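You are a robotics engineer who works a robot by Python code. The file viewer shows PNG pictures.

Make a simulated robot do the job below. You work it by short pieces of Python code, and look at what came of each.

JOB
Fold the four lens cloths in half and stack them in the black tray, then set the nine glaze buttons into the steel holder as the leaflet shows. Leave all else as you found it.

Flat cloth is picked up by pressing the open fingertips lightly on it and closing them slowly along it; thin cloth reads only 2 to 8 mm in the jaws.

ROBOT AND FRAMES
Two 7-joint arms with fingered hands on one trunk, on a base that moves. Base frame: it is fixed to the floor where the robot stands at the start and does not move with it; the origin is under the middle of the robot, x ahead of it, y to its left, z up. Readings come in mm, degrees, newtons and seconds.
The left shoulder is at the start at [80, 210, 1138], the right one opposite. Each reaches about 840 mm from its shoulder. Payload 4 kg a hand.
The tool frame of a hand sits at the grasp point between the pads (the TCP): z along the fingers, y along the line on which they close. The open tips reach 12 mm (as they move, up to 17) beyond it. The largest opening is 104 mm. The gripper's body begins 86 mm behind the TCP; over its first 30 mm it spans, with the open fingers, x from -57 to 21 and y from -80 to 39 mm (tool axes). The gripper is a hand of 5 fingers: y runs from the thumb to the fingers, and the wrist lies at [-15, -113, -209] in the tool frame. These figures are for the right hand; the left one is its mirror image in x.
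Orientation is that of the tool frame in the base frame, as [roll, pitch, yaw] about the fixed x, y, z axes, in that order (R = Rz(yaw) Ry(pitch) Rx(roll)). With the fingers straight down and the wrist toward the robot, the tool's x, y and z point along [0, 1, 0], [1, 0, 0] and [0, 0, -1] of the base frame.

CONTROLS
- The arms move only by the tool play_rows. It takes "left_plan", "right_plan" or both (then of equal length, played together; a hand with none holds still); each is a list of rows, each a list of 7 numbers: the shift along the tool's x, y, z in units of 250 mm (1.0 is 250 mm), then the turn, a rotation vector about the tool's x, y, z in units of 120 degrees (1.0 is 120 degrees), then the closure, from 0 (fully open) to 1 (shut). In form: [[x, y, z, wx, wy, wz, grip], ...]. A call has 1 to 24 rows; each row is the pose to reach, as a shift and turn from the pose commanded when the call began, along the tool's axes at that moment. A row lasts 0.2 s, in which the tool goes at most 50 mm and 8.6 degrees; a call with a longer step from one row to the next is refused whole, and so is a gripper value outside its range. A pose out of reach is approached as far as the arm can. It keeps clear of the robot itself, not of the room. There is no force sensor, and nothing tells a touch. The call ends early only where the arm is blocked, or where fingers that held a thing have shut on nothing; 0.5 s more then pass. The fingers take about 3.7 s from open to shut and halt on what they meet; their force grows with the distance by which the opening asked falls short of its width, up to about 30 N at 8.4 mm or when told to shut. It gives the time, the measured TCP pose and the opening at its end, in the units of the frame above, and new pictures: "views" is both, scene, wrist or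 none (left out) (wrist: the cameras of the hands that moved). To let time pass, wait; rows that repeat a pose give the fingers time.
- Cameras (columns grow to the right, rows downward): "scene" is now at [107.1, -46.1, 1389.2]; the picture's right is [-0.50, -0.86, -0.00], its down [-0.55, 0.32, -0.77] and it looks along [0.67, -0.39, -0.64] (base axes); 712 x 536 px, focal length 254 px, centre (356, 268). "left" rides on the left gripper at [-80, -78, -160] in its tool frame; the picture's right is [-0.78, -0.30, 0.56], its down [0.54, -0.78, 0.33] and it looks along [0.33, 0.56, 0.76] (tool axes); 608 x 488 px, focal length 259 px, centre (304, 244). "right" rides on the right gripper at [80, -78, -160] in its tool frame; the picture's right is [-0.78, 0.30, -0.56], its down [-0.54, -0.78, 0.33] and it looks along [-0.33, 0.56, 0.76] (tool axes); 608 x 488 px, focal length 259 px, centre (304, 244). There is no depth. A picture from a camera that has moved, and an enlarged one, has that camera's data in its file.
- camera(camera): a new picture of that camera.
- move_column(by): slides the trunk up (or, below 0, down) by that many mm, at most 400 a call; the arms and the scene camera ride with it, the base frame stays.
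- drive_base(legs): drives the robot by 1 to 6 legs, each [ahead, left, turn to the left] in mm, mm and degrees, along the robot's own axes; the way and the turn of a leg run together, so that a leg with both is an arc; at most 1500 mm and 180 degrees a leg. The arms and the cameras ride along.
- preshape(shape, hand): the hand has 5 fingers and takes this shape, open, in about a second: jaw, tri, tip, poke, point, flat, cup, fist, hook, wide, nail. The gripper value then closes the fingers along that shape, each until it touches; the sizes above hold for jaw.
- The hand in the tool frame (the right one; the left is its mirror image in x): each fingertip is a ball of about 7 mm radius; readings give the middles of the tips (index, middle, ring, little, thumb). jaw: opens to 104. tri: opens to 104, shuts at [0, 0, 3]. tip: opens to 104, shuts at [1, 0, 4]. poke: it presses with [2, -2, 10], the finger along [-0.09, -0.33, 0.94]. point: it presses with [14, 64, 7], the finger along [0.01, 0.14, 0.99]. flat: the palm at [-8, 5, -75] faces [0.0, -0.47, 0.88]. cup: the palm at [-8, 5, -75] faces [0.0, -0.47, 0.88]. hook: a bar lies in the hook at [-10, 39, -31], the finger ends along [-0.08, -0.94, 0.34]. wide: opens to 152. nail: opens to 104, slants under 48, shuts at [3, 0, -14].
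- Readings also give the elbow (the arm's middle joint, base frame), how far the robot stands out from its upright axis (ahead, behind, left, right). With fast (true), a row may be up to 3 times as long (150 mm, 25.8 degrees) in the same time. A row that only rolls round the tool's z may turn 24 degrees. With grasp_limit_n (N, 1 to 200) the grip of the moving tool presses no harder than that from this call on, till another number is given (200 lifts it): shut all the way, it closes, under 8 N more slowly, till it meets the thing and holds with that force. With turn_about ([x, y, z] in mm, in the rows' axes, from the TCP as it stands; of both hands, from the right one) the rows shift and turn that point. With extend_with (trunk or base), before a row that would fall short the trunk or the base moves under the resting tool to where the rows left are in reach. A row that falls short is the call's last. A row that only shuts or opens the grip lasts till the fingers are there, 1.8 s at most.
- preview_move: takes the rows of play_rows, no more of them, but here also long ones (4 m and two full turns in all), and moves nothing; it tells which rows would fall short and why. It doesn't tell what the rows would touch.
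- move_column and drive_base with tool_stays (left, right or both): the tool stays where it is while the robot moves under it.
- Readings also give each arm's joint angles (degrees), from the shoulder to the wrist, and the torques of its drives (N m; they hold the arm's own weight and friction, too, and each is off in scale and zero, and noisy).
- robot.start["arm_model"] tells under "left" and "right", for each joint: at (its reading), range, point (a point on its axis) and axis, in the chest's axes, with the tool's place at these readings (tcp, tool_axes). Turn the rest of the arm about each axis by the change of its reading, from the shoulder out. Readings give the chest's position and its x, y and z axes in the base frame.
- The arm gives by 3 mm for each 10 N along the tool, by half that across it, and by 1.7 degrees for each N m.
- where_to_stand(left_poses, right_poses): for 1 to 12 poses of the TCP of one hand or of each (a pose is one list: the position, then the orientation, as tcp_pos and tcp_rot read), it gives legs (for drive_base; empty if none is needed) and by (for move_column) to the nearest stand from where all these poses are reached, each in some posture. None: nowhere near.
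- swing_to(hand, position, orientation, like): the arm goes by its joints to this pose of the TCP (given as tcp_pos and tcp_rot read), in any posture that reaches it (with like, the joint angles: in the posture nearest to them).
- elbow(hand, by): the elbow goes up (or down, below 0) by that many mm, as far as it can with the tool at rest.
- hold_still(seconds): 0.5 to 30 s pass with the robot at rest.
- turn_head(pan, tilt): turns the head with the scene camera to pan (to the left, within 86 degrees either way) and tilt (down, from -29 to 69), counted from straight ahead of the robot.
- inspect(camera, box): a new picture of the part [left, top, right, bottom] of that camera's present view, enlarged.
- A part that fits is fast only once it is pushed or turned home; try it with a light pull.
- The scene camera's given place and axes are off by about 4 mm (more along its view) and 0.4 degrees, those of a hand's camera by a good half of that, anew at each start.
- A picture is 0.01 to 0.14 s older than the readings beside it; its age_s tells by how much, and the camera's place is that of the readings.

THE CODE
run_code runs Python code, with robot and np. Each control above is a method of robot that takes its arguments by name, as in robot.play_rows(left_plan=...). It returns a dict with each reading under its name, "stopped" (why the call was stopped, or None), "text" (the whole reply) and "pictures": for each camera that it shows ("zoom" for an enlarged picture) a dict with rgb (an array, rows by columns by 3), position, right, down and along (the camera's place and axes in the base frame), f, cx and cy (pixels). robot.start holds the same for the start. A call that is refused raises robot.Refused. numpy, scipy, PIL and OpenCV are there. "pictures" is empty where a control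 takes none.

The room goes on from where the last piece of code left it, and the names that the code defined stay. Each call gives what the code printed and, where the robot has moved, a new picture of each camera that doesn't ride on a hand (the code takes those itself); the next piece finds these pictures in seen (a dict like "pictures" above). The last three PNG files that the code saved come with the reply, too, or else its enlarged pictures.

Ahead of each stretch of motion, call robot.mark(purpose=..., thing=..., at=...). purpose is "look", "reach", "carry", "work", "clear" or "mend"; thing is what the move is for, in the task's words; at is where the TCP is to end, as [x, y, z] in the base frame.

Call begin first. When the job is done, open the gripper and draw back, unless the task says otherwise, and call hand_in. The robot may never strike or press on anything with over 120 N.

Request:
begin()

```text
The code runs in /workdir/runs/start0.
time_s: 0.0
left_tcp_pos: [467.0, -3.5, 1043.6]
left_tcp_rot: [180.0, -0.1, 90.1]
left_finger_gap: 103.6
left_shape: jaw
left_fingertips: [[-6.2, 57.8, 3.0], [10.8, 58.5, 4.5], [27.8, 59.2, -0.1], [43.5, 57.7, -18.2], [0.1, -58.7, 1.8]]
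left_joint angles: [-54.1, 62.1, 22.6, 100.1, -46.8, -115.2, -0.2]
left_joint torques: [0.26, 15.83, -2.17, 3.02, 0.07, 0.96, 0.09]
left_elbow: [223.9, -2.0, 982.0]
right_tcp_pos: [312.1, -471.2, 1056.5]
right_tcp_rot: [-180.0, -0.1, 89.9]
right_finger_gap: 103.6
right_shape: jaw
right_fingertips: [[5.2, 57.6, 2.0], [-10.8, 59.2, 3.7], [-27.6, 59.1, -0.3], [-43.1, 57.3, -19.2], [-0.1, -58.5, 1.5]]
right_joint angles: [92.1, 65.8, -29.0, 107.1, 77.8, -115.3, -5.9]
right_joint torques: [0.22, 9.01, 1.61, 0.87, 0.18, 0.77, -0.1]
right_elbow: [60.0, -476.0, 999.0]
trunk travel left (down, up): [-513.0, 327.0]
robot x, y, heading: [-0.2, -1.5, -0.1]
stands out: [540.0, 270.0, 300.0, 540.0]
chest position: [2.0, -2.2, 1138.1]
chest axes: [[1.0, 0.0, -0.0018], [0.0, 1.0, 0.0019], [0.0018, -0.0019, 1.0]]
head pan, tilt: [-30.2, 39.4]
at 0 s; pictures: scene
```

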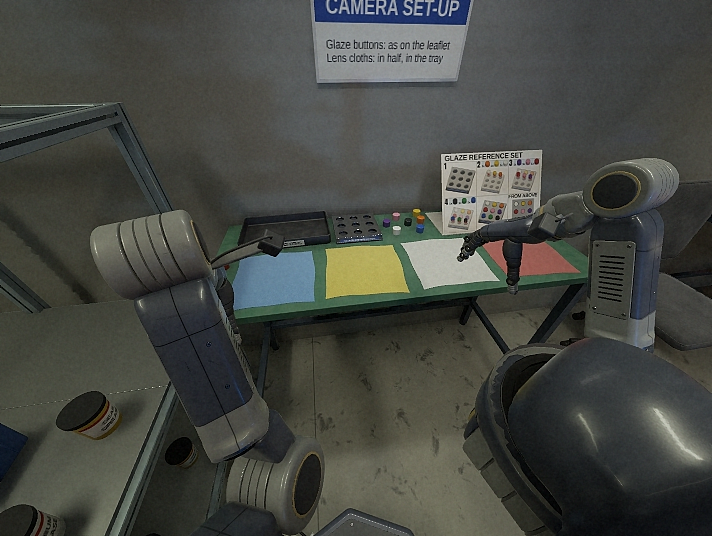

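```python
from PIL import Image
import json
print(robot.start.keys())
print(robot.start['text'] if 'text' in robot.start else '')
p=robot.start['pictures']['scene']
print({k:v for k,v in p.items() if k!='rgb'})
print(json.dumps(robot.start['arm_model'],default=str))
for i,b in enumerate([[430,140,550,240],[320,195,440,255],[210,195,350,320]]):
    r=robot.inspect(camera='scene',box=b)
    z=r['pictures']['zoom']
    print({k:v for k,v in z.items() if k!='rgb'}, z['rgb'].shape)
    Image.fromarray(z['rgb']).save(f'z{i}.png')
```

```text
dict_keys(['stopped', 'text', 'time_s', 'left_tcp_pos', 'left_tcp_rot', 'left_finger_gap', 'left_shape', 'left_fingertips', 'left_joint angles', 'left_joint torques', 'left_elbow', 'right_tcp_pos', 'right_tcp_rot', 'right_finger_gap', 'right_shape', 'right_fingertips', 'right_joint angles', 'right_joint torques', 'right_elbow', 'trunk travel left (down, up)', 'robot x, y, heading', 'stands out', 'chest position', 'chest axes', 'head pan, tilt', 'pictures', 'arm_model'])
time_s: 0.0
left_tcp_pos: [467.0, -3.5, 1043.6]
left_tcp_rot: [180.0, -0.1, 90.1]
left_finger_gap: 103.6
left_shape: jaw
left_fingertips: [[-6.2, 57.8, 3.0], [10.8, 58.5, 4.5], [27.8, 59.2, -0.1], [43.5, 57.7, -18.2], [0.1, -58.7, 1.8]]
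left_joint angles: [-54.1, 62.1, 22.6, 100.1, -46.8, -115.2, -0.2]
left_joint torques: [0.26, 15.83, -2.17, 3.02, 0.07, 0.96, 0.09]
left_elbow: [223.9, -2.0, 982.0]
right_tcp_pos: [312.1, -471.2, 1056.5]
right_tcp_rot: [-180.0, -0.1, 89.9]
right_finger_gap: 103.6
right_shape: jaw
right_fingertips: [[5.2, 57.6, 2.0], [-10.8, 59.2, 3.7], [-27.6, 59.1, -0.3], [-43.1, 57.3, -19.2], [-0.1, -58.5, 1.5]]
right_joint angles: [92.1, 65.8, -29.0, 107.1, 77.8, -115.3, -5.9]
right_joint torques: [0.22, 9.01, 1.61, 0.87, 0.18, 0.77, -0.1]
right_elbow: [60.0, -476.0, 999.0]
trunk travel left (down, up): [-513.0, 327.0]
robot x, y, heading: [-0.2, -1.5, -0.1]
stands out: [540.0, 270.0, 300.0, 540.0]
chest position: [2.0, -2.2, 1138.1]
chest axes: [[1.0, 0.0, -0.0018], [0.0, 1.0, 0.0019], [0.0018, -0.0019, 1.0]]
head pan, tilt: [-30.2, 39.4]
{'position': array([ 107.1,  -46.1, 1389.2]), 'right': array([-5.034e-01, -8.641e-01, -8.000e-04]), 'down': array([-0.5495,  0.3208, -0.7714]), 'along': array([ 0.6668, -0.3879, -0.6363]), 'f': 253.6, 'cx': 356.0, 'cy': 268.0, 'age_s': 0.029}
{"left": {"at": [-54.1, 62.13, 22.62, 100.13, -46.78, -115.24, -0.22], "range": [[-107.0, 107.0], [-66.0, 124.0], [-147.0, 147.0], [2.0, 147.0], [-164.0, 164.0], [-115.0, 115.0], [-172.0, 172.0]], "point": [[77.9, 212.3, 69.8], [78.0, 212.2, -0.2], [124.7, 147.7, -42.0], [222.5, -0.5, -156.1], [254.8, 14.6, -64.7], [349.2, 15.8, 116.1], [391.5, 15.7, 60.3]], "axis": [[-0.0018, 0.0019, 1.0], [-0.81, -0.5864, -0.0003], [-0.5192, 0.717, 0.4652], [-0.6429, -0.6863, 0.3402], [-0.4631, -0.0056, -0.8863], [0.0044, -1.0, 0.0041], [-0.6042, 0.0006, 0.7968]], "slides": [false, false, false, false, false, false, false], "tcp": [463.3, 0.6, -92.8], "tool_axes": [[-0.0013, 1.0, -0.0018], [1.0, 0.0013, 0.003], [0.003, -0.0018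, -1.0]]}, "right": {"at": [92.13, 65.77, -29.0, 107.07, 77.81, -115.26, -5.85], "range": [[-107.0, 107.0], [-66.0, 124.0], [-147.0, 147.0], [2.0, 147.0], [-164.0, 164.0], [-115.0, 115.0], [-172.0, 172.0]], "point": [[77.9, -207.7, 70.6], [78.0, -207.8, 0.6], [75.0, -289.9, -36.2], [58.7, -473.9, -138.0], [100.6, -463.0, -50.0], [194.2, -481.5, 130.3], [236.5, -481.7, 74.6]], "axis": [[0.0018, -0.0019, -1.0], [-0.9993, 0.0371, -0.0018], [-0.0331, -0.912, -0.4087], [-0.8822, -0.1655, 0.4408], [0.4587, -0.0909, 0.8839], [-0.0825, -0.9948, -0.0595], [0.6044, -0.0025, -0.7967]], "slides": [false, false, false, false, false, false, false], "tcp": [308.3, -467.1, -78.6], "tool_axes": [[0.0012, 1.0, -0.0022], [1.0, -0.0012, 0.0033], [0.0033, -0.0022, -1.0]]}}
{'position': array([ 107.1,  -46.1, 1389.2]), 'right': array([-5.034e-01, -8.641e-01, -8.000e-04]), 'down': array([-0.5495,  0.3208, -0.7714]), 'along': array([ 0.6668, -0.3879, -0.6363]), 'f': 1359.3, 'cx': -362.2, 'cy': 686.1, 'age_s': 0.029} (536, 712, 3)
{'position': array([ 107.1,  -46.1, 1389.2]), 'right': array([-5.034e-01, -8.641e-01, -8.000e-04]), 'down': array([-0.5495,  0.3208, -0.7714]), 'along': array([ 0.6668, -0.3879, -0.6363]), 'f': 1504.7, 'cx': 213.6, 'cy': 523.1, 'age_s': 0.029} (536, 712, 3)
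{'position': array([ 107.1,  -46.1, 1389.2]), 'right': array([-5.034e-01, -8.641e-01, -8.000e-04]), 'down': array([-0.5495,  0.3208, -0.7714]), 'along': array([ 0.6668, -0.3879, -0.6363]), 'f': 1087.4, 'cx': 681.9, 'cy': 313.0, 'age_s': 0.029} (536, 712, 3)
at 0 s; pictures: z0.png, z1.png, z2.png
```

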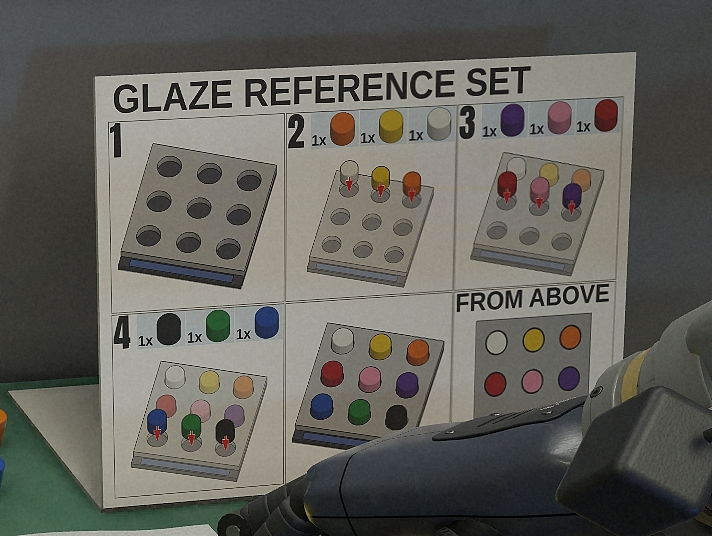

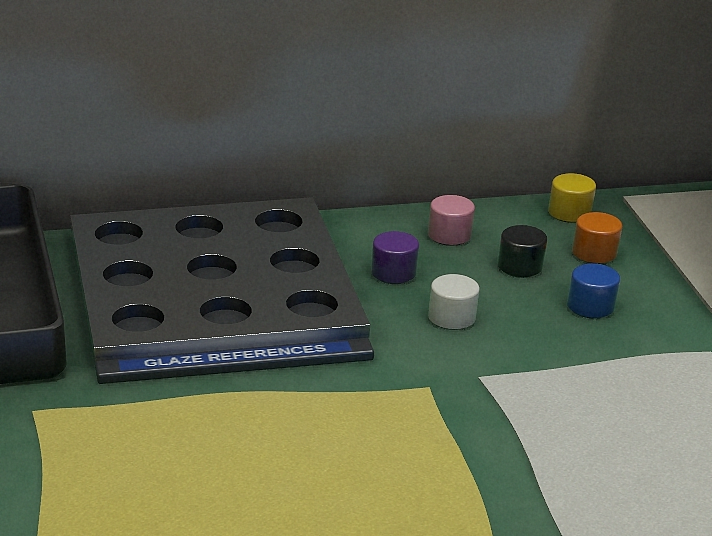

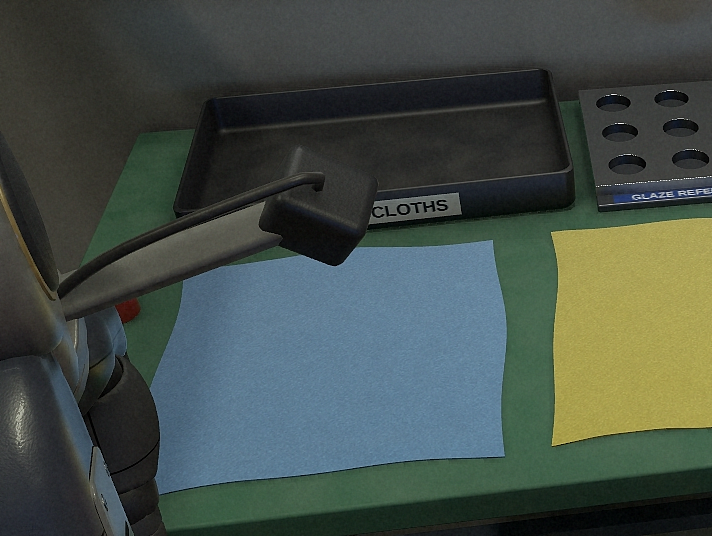

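```python
P={}
P['s0']=robot.start['pictures']['scene']
for c in ['left','right']:
    r=robot.camera(camera=c)
    z=r['pictures'][c]
    P[c+'0']=z
    print({k:v for k,v in z.items() if k!='rgb'}, z['rgb'].shape)
    Image.fromarray(z['rgb']).resize((1216,976),Image.LANCZOS).save(f'{c}.png')
Image.fromarray(P['s0']['rgb']).resize((1424,1072),Image.LANCZOS).save('s.png')
```

```text
{'position': array([ 389.9,  -83.7, 1202.8]), 'right': array([-0.2971, -0.7752, -0.5575]), 'down': array([-0.7774,  0.5353, -0.3301]), 'along': array([ 0.5543,  0.3353, -0.7617]), 'f': 258.6, 'cx': 304.0, 'cy': 244.0, 'age_s': 0.023} (488, 608, 3)
{'position': array([ 233.5, -390.9, 1216.5]), 'right': array([ 0.2951, -0.7777,  0.5552]), 'down': array([-0.7788, -0.5323, -0.3318]), 'along': array([ 0.5536, -0.3344, -0.7626]), 'f': 258.6, 'cx': 304.0, 'cy': 244.0, 'age_s': 0.042} (488, 608, 3)
at 0 s; pictures: left.png, right.png, s.png
```

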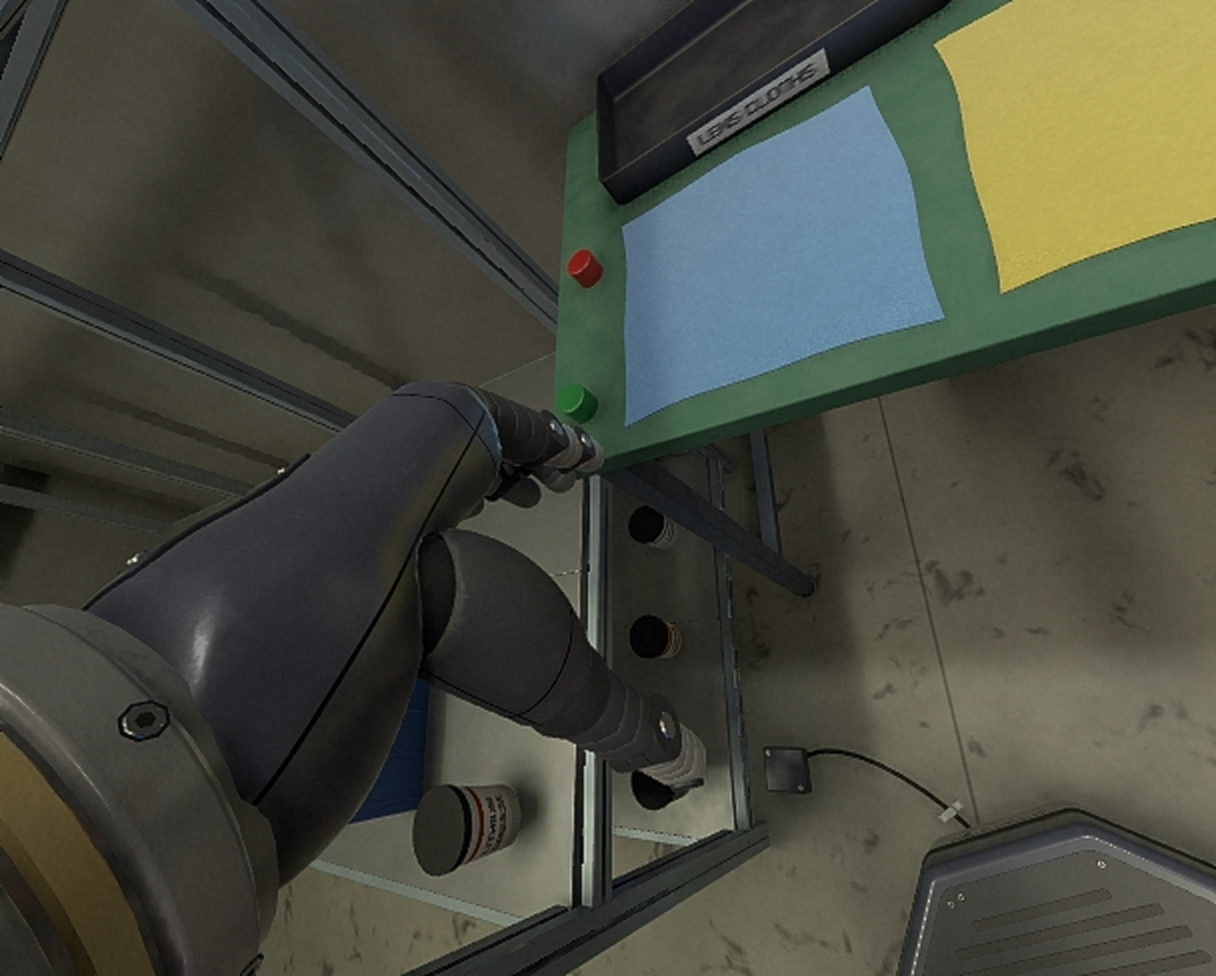

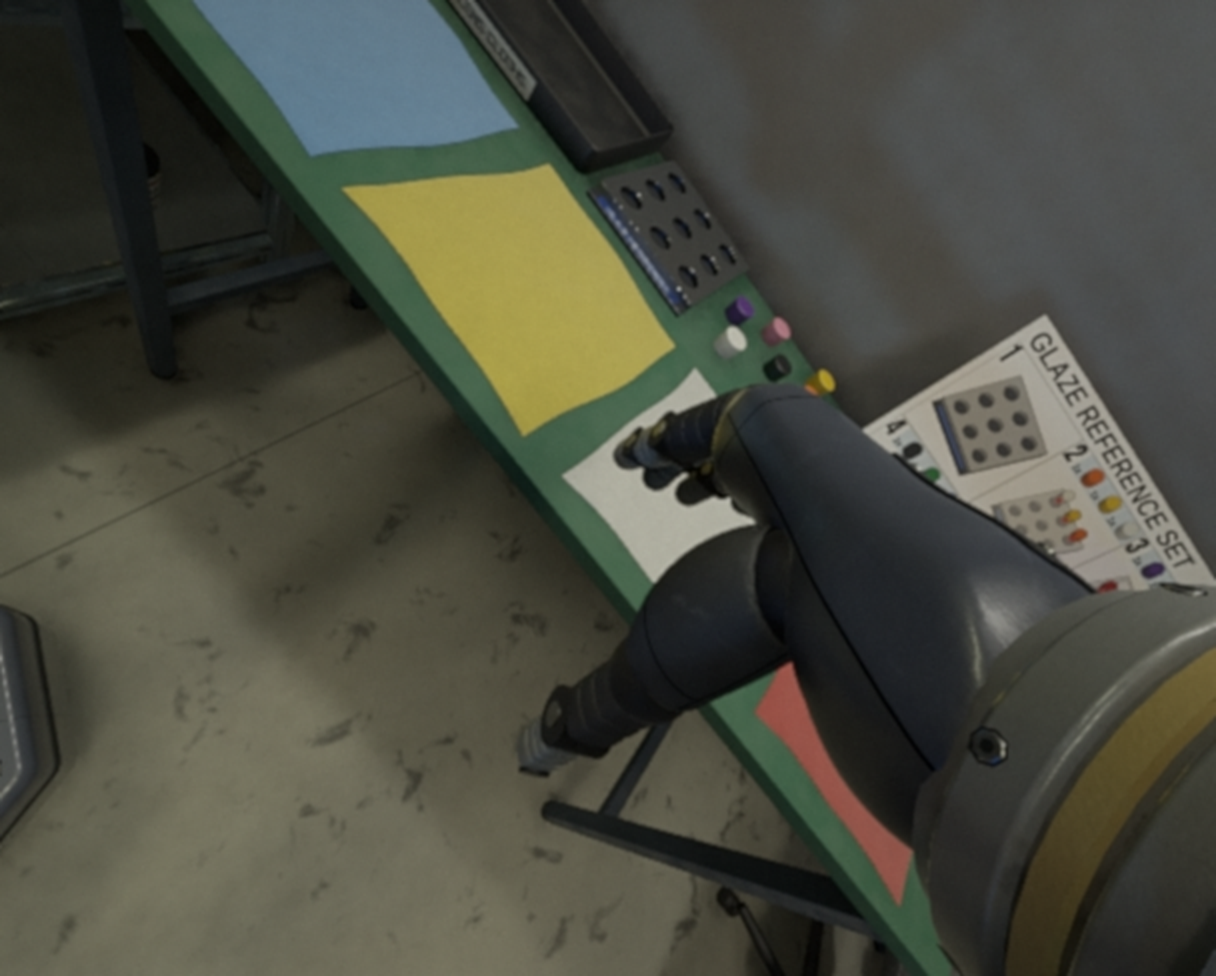

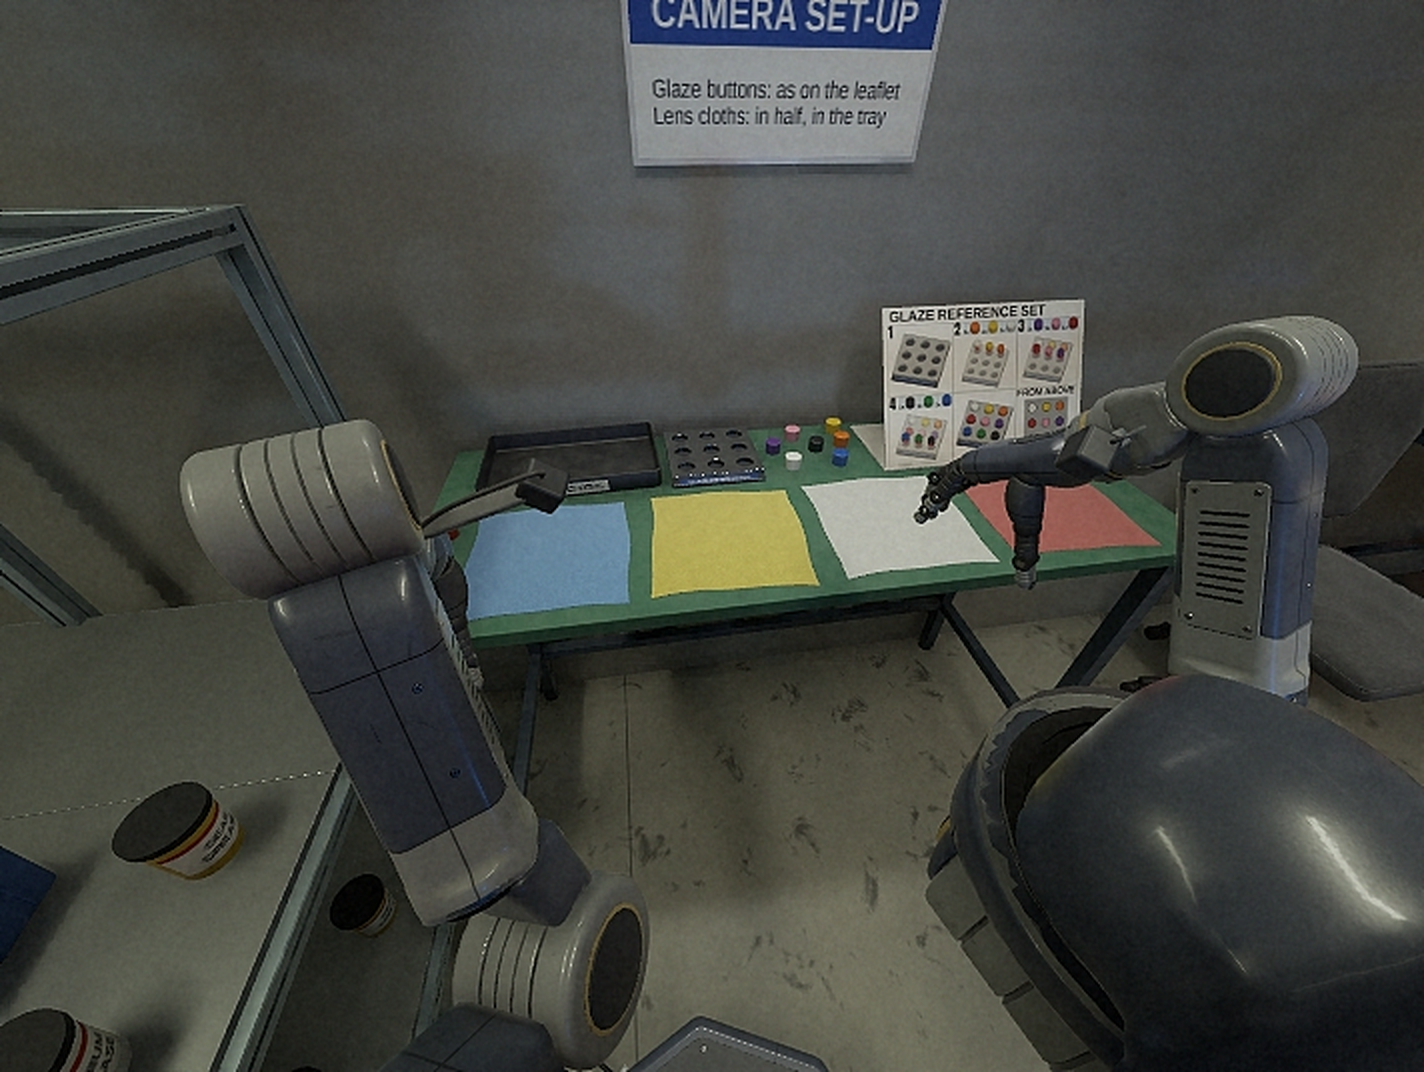

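```python
import cv2
from scipy.spatial.transform import Rotation as Rot
def ray(p,u,v):
    d=np.array(p['along'])+np.array(p['right'])*(u-p['cx'])/p['f']+np.array(p['down'])*(v-p['cy'])/p['f']
    return np.array(p['position'],float), d/np.linalg.norm(d)
def tri(obs):
    A=np.zeros((3,3));b=np.zeros(3);R=[]
    for p,u,v in obs:
        o,d=ray(p,u,v);M=np.eye(3)-np.outer(d,d);A+=M;b+=M@o;R.append((o,M))
    x=np.linalg.solve(A,b)
    return x,[round(float(np.linalg.norm(M@(x-o))),1) for o,M in R]
def onz(p,u,v,z):
    o,d=ray(p,u,v);return o+d*(z-o[2])/d[2]
def proj(p,X):
    X=np.asarray(X,float)-np.array(p['position'])
    w=X@np.array(p['along'])
    return np.stack([p['cx']+p['f']*(X@np.array(p['right']))/w,p['cy']+p['f']*(X@np.array(p['down']))/w],-1)
np.set_printoptions(precision=1,suppress=True,linewidth=150)
L,R_,S=P['left0'],P['right0'],P['s0']
pts={'bNR':[(L,944,318),(R_,311,156),(S,629,602)],'bFR':[(L,869,86),(R_,518,126),(S,626,502)],
'yNL':[(L,1002,293),(R_,342,188),(S,652,597)],'yFL':[(L,934,45),(R_,550,164),(S,650,497)],
'yNR':[(R_,524,436),(S,819,585)],'yFR':[(R_,675,349),(S,784,489)],'wNL':[(R_,563,476),(S,849,578)],'wFL':[(R_,696,368),(S,802,486)],'rNR':[(R_,901,905),(S,1161,545)]}
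for k,o in pts.items():
    print(k,*tri([(p,u/2,v/2) for p,u,v in o]))
```

```text
bNR [ 603.8 -199.7  851.1] [3.2, 1.3, 3.9]
bFR [ 834.6 -290.4  854.4] [2.1, 2.1, 4.1]
yNL [ 594.6 -231.5  852.9] [2.7, 1.3, 3.5]
yFL [ 827.3 -338.4  851.5] [3.9, 2.2, 5.6]
yNR [ 498.9 -461.4  842.2] [1.1, 1.1]
yFR [ 740.8 -575.9  835.4] [0.1, 0.1]
wNL [ 485.  -508.4  845.2] [0.8, 0.8]
wFL [ 724.8 -605.8  843.8] [2.1, 2.1]
rNR [ 280.6 -992.5  855.7] [2.9, 2.9]
at 0 s; pictures: none, as the robot has not moved
```

```python
from PIL import ImageDraw
def topdown(p,z,x0,x1,y0,y1,s=1.0,org=(0,0),ang=0,grid=50):
    # rows: x decreasing downward ; cols: y decreasing rightwards (in a frame org/ang)
    xs=np.arange(x1,x0,-1/s);ys=np.arange(y1,y0,-1/s)
    X,Y=np.meshgrid(xs,ys,indexing='ij')
    c,sn=np.cos(np.radians(ang)),np.sin(np.radians(ang))
    W=np.stack([org[0]+c*X-sn*Y,org[1]+sn*X+c*Y,np.full_like(X,z)],-1)
    uv=proj(p,W).astype(np.float32)
    behind=((W-np.array(p['position']))@np.array(p['along']))<=0
    uv[behind]=-10
    im=cv2.remap(np.ascontiguousarray(p['rgb']),uv[...,0]-0.5,uv[...,1]-0.5,cv2.INTER_CUBIC)
    I=Image.fromarray(im)
    if grid:
        d=ImageDraw.Draw(I,'RGBA')
        for x in range(int(np.ceil(x0/grid)*grid),int(x1),grid):
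            r=(x1-x)*s;d.line([(0,r),(I.width,r)],fill=(255,255,255,60));d.text((2,r),str(x),fill=(255,255,0,255))
        for y in range(int(np.ceil(y0/grid)*grid),int(y1),grid):
            cc=(y1-y)*s;d.line([(cc,0),(cc,I.height)],fill=(255,255,255,60));d.text((cc+2,2),str(y),fill=(0,255,255,255))
    return I
topdown(S,850,0,1200,-1400,400,0.8,grid=100).save('a.png')
topdown(L,850,0,1200,-1400,400,0.8,grid=100).save('b.png')
topdown(R_,850,0,1200,-1400,400,0.8,grid=100).save('c.png')
```

```text
at 0 s; pictures: a.png, b.png, c.png
```

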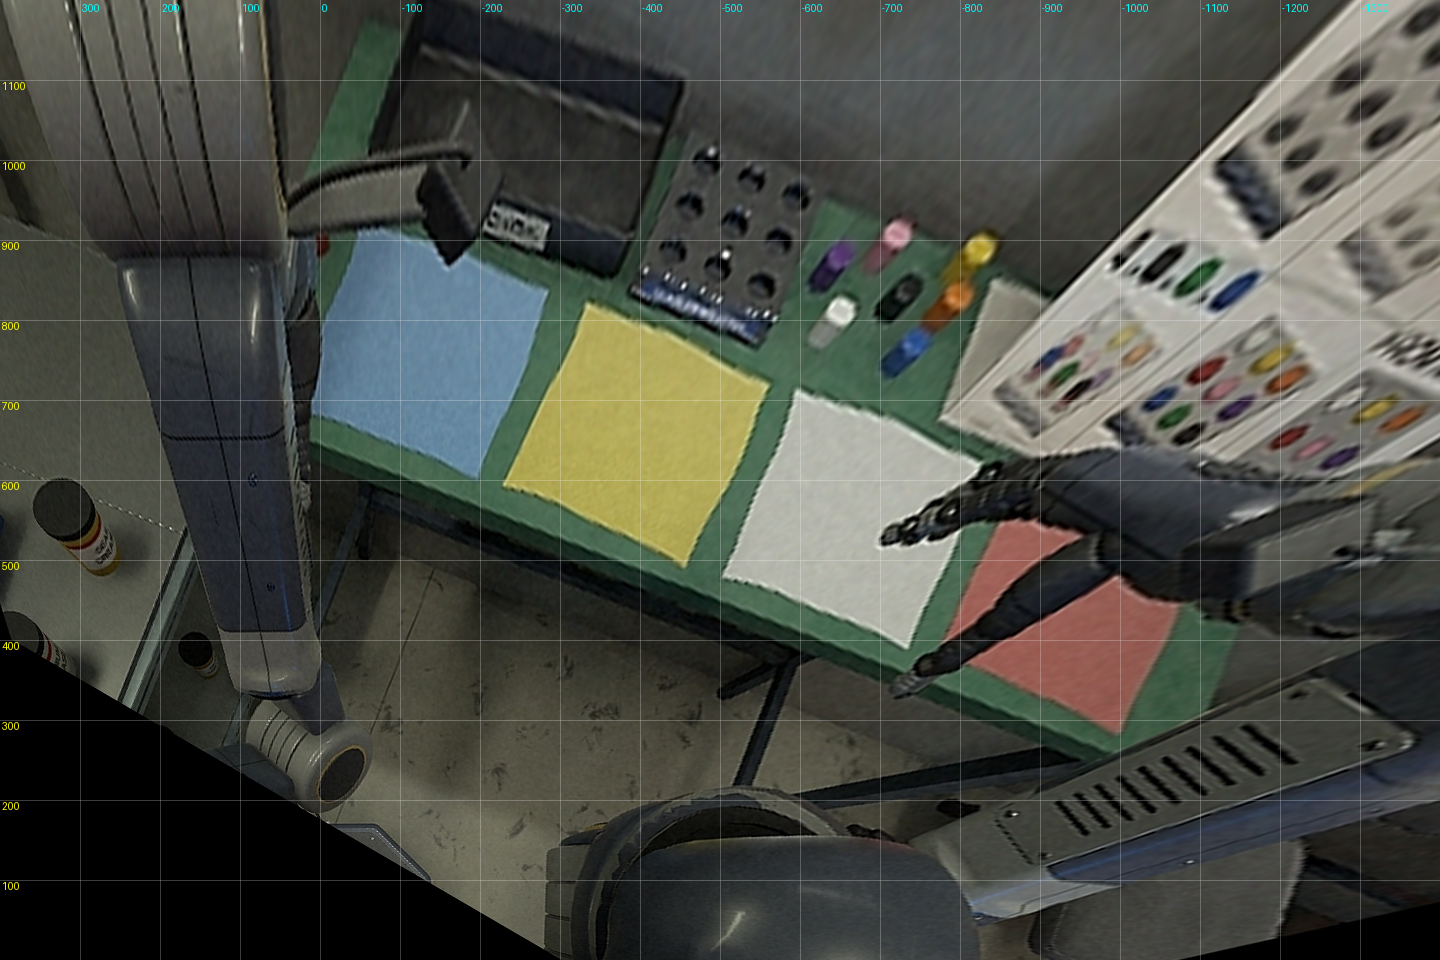

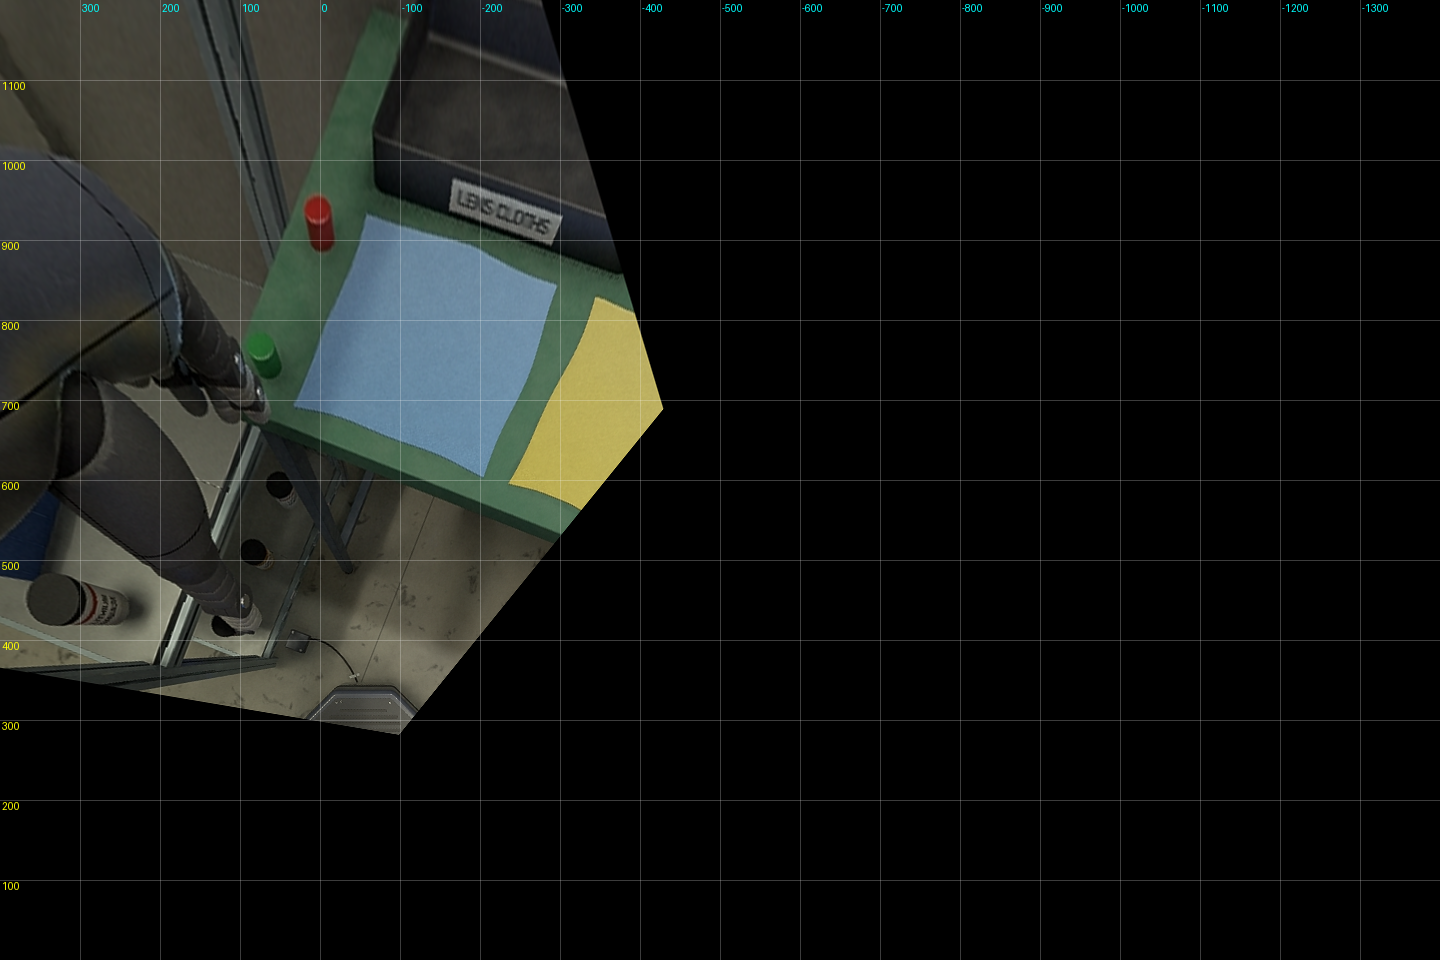

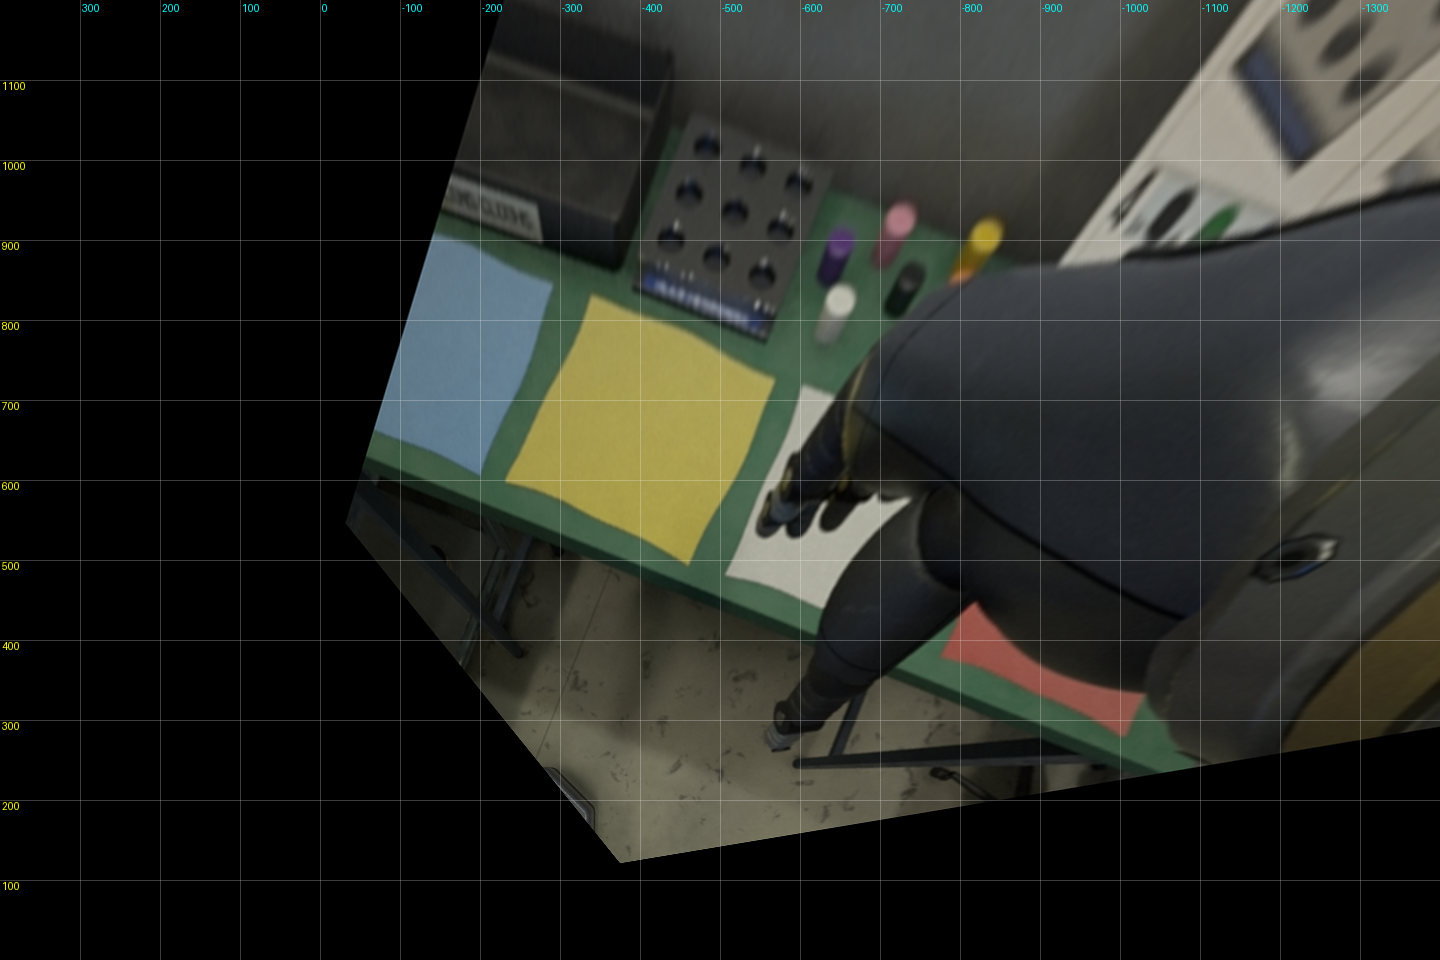

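```python
ANG=-21.7
def T2B(u,v,z=None):
    c,s=np.cos(np.radians(ANG)),np.sin(np.radians(ANG))
    r=[c*u-s*v,s*u+c*v]
    return np.array(r if z is None else r+[z])
def B2T(p):
    c,s=np.cos(np.radians(ANG)),np.sin(np.radians(ANG))
    p=np.array(p,float);q=p.copy();q[...,0]=c*p[...,0]+s*p[...,1];q[...,1]=-s*p[...,0]+c*p[...,1];return q
ims=[topdown(p,850,500,1250,-1050,500,0.9,ang=ANG,grid=100) for p in (S,L,R_)]
W=Image.new('RGB',(ims[0].width,ims[0].height*2));W.paste(ims[0],(0,0));W.paste(ims[2],(0,ims[0].height));W.paste(ims[1].crop((0,0,600,ims[0].height)),(0,ims[0].height));W.save('a.png')
ims=[topdown(p,0,-300,1300,-1500,900,0.4,ang=ANG,grid=100) for p in (S,L,R_)]
W=Image.new('RGB',(ims[0].width*2,ims[0].height*2))
for i,m in enumerate(ims): W.paste(m,((i%2)*m.width,(i//2)*m.height))
W.save('b.png')
```

```text
at 0 s; pictures: a.png, b.png
```

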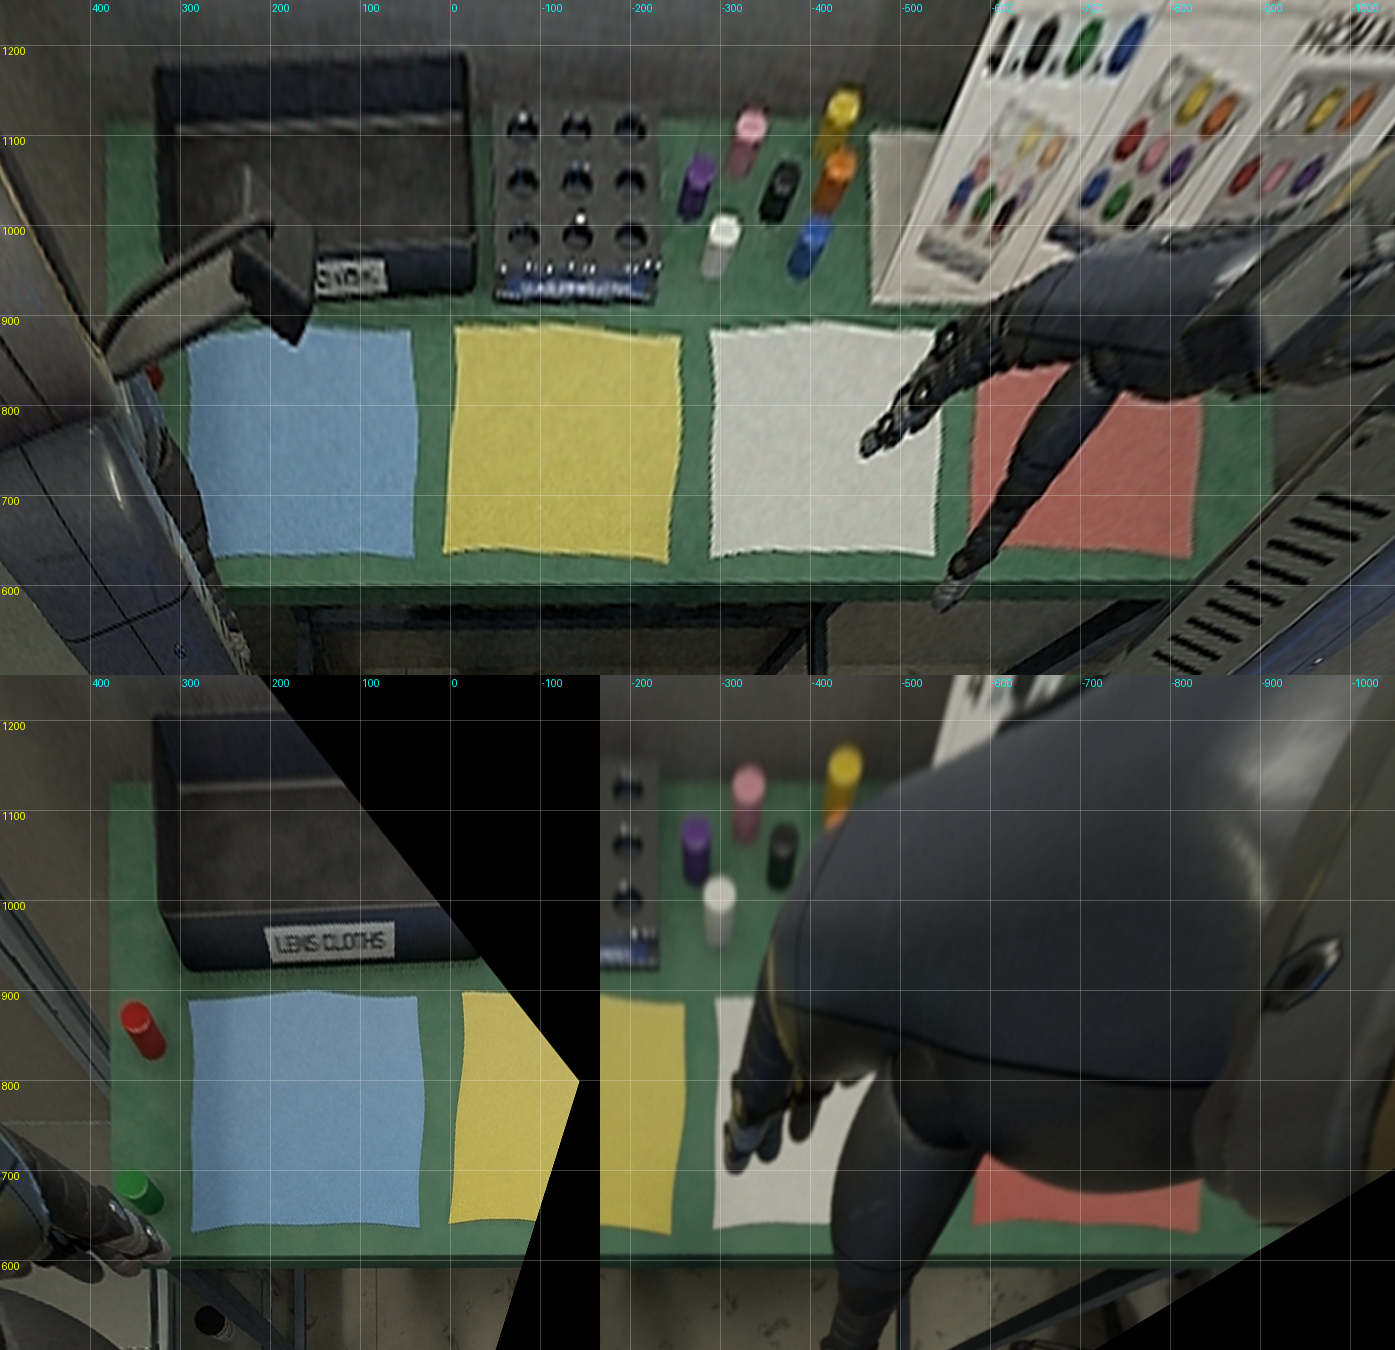

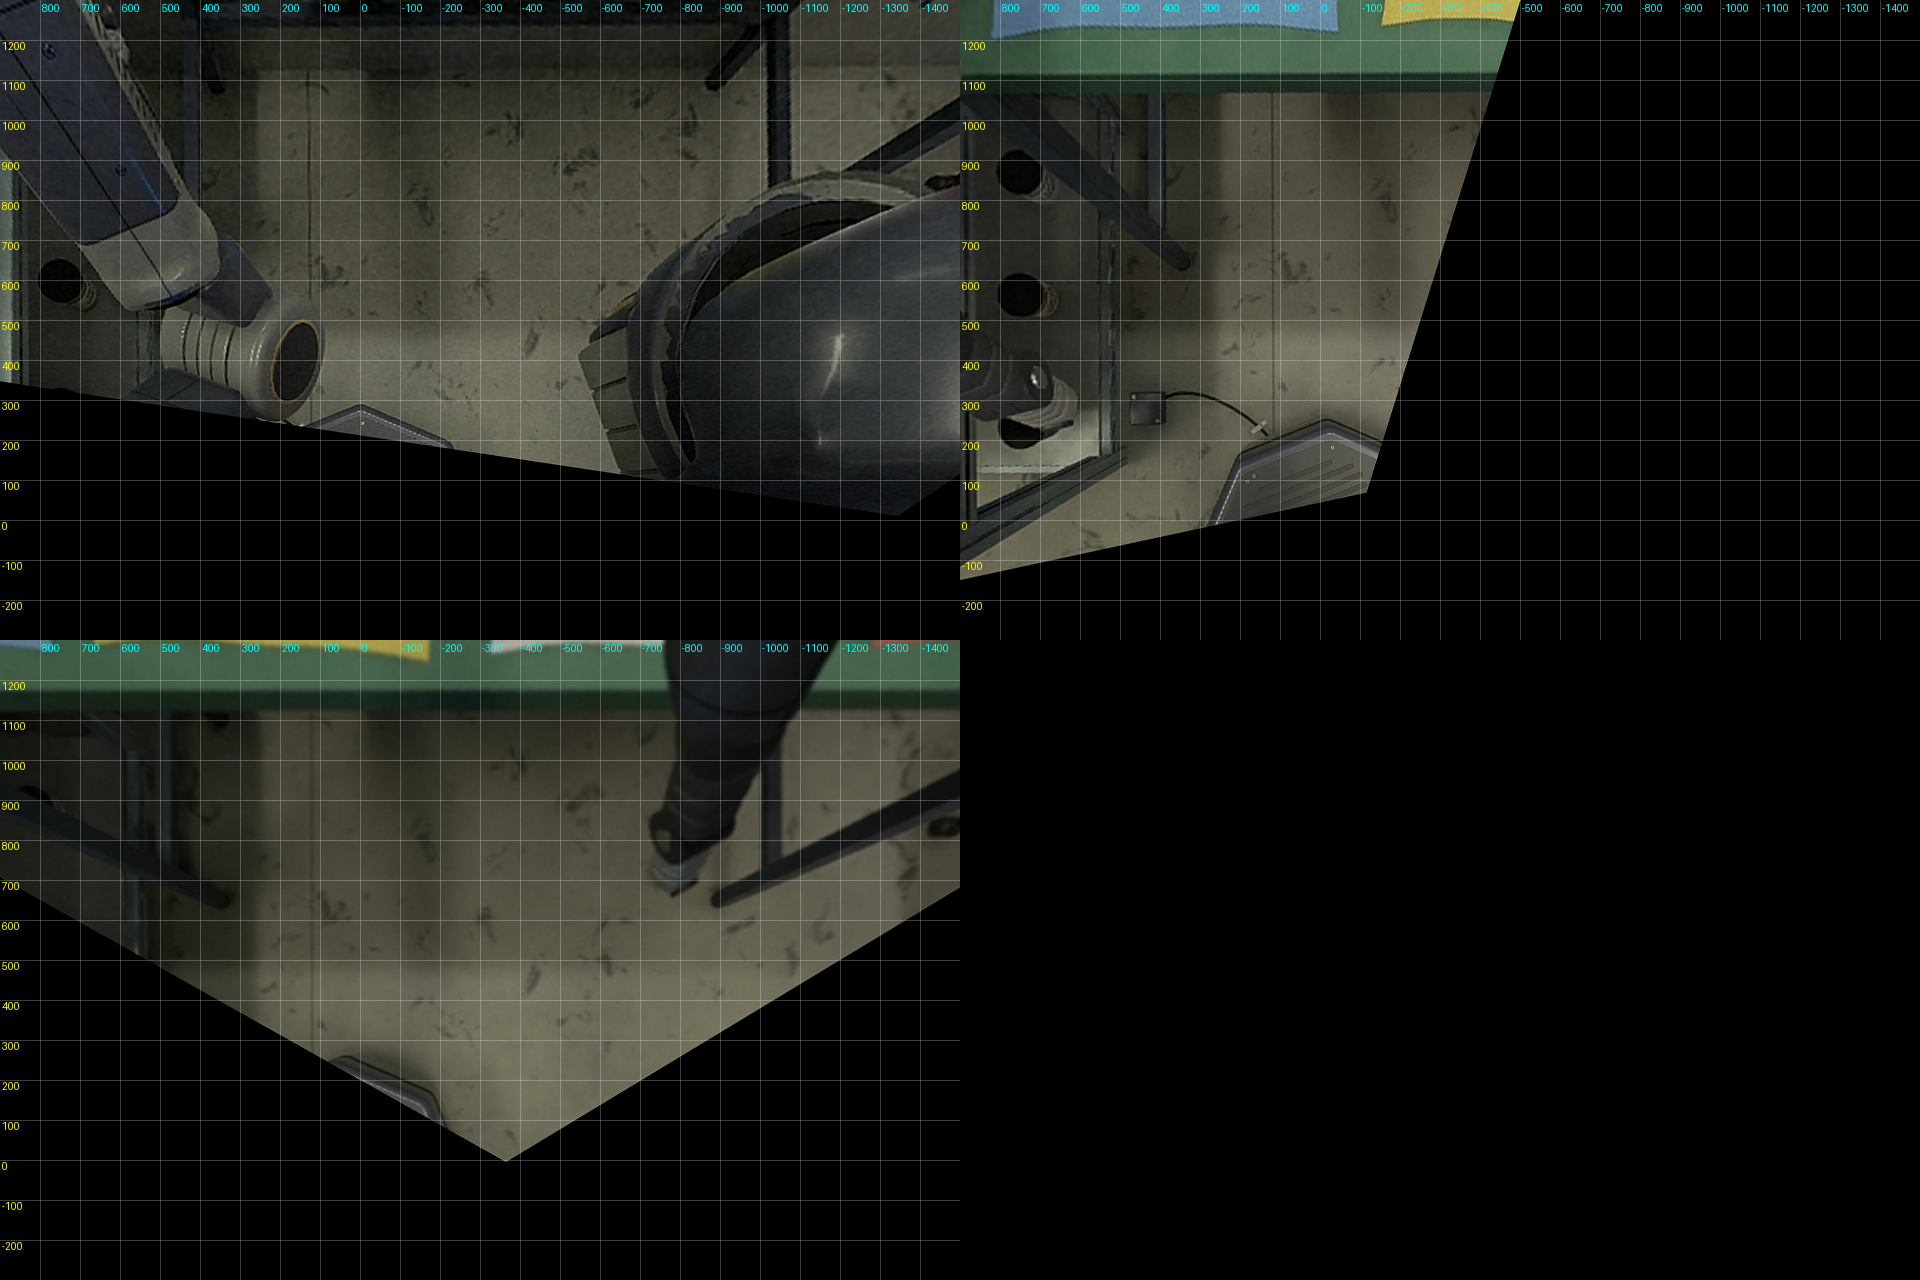

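```python
def onv(p,u,v,vv):
    o,d=ray(p,u,v);o=B2T(o);d=B2T(d);return o+d*(vv-o[1])/d[1]
def onu(p,u,v,uu):
    o,d=ray(p,u,v);o=B2T(o);d=B2T(d);return o+d*(uu-o[0])/d[0]
for q in [(238,220),(0,305),(345,430),(345,775),(235,1070)]:
    print(q,onv(S,q[0]/2,q[1]/2,490))
for q in [(596,500),(596,890),(765,835),(420,975),(200,0),(555,310)]:
    print('L',q,onv(L,q[0]/2,q[1]/2,490))
AM=robot.start['arm_model']
def fk(h,q,full=False):
    m=AM[h];Rm=np.eye(3);t=np.zeros(3);pts=[];axs=[]
    for i in range(7):
        p=np.array(m['point'][i]);a=np.array(m['axis'][i]);a=a/np.linalg.norm(a)
        pts.append(Rm@p+t);axs.append(Rm@a)
        Ri=Rot.from_rotvec(a*np.radians(q[i]-m['at'][i])).as_matrix()
        t=t+Rm@(p-Ri@p);Rm=Rm@Ri
    tcp=Rm@np.array(m['tcp'])+t;Rt=Rm@np.array(m['tool_axes']).T
    return (tcp,Rt,np.array(pts),np.array(axs)) if full else (tcp,Rt)
for h in ['left','right']:
    print(h,[np.round(x,2) for x in fk(h,[0,0,0,0,0,0,0],True)])
r=robot.inspect(camera='left',box=[300,30,500,220]);Image.fromarray(r['pictures']['zoom']['rgb']).resize((1216,976),Image.LANCZOS).save('a.png')
r=robot.inspect(camera='left',box=[270,150,370,230]);Image.fromarray(r['pictures']['zoom']['rgb']).resize((1216,976),Image.LANCZOS).save('b.png')
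```

```text
(238, 220) [ 965.8  490.  1287.5]
(0, 305) [ 620.3  490.  1275.5]
(345, 430) [965.6 490.  987. ]
(345, 775) [554.3 490.  626.8]
(235, 1070) [245.7 490.  609.8]
L (596, 500) [682.7 490.  610.1]
L (596, 890) [196.6 490.  593.5]
L (765, 835) [160.  490.   -1.5]
L (420, 975) [193.4 490.  840.1]
L (200, 0) [ 937.7  490.  1198.3]
L (555, 310) [958.8 490.  729.9]
left [array([  44.2,  195.7, -835.7]), array([[-0. ,  0.8, -0.6],
       [ 1. , -0. , -0. ],
       [-0. , -0.6, -0.8]]), array([[  77.9,  212.3,   69.8],
       [  78. ,  212.2,   -0.2],
       [  78.2,  212. ,  -90.1],
       [  58.5,  211.6, -300.3],
       [  78.7,  211.4, -396.3],
       [  79.1,  211.1, -600.3],
       [  79.2,  210.9, -670.3]]), array([[-0.,  0.,  1.],
       [ 0., -1.,  0.],
       [-0.,  0.,  1.],
       [ 0., -1.,  0.],
       [-0.,  0.,  1.],
       [ 0., -1.,  0.],
       [-0.,  0.,  1.]])]
right [array([  44.1, -194.5, -834.8]), array([[-0. ,  0.8, -0.6],
       [ 1. , -0. , -0. ],
       [-0. , -0.6, -0.8]]), array([[  77.9, -207.7,   70.6],
       [  78. , -207.9,    0.6],
       [  78.2, -208.1,  -89.4],
       [  58.5, -208.4, -299.4],
       [  78.7, -208.6, -395.4],
       [  79.1, -209. , -599.4],
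       [  79.2, -209.2, -669.3]]), array([[ 0., -0., -1.],
       [ 0., -1.,  0.],
       [ 0., -0., -1.],
       [-0., -1.,  0.],
       [ 0., -0., -1.],
       [ 0., -1.,  0.],
       [ 0., -0., -1.]])]
at 0 s; pictures: a.png, b.png
```

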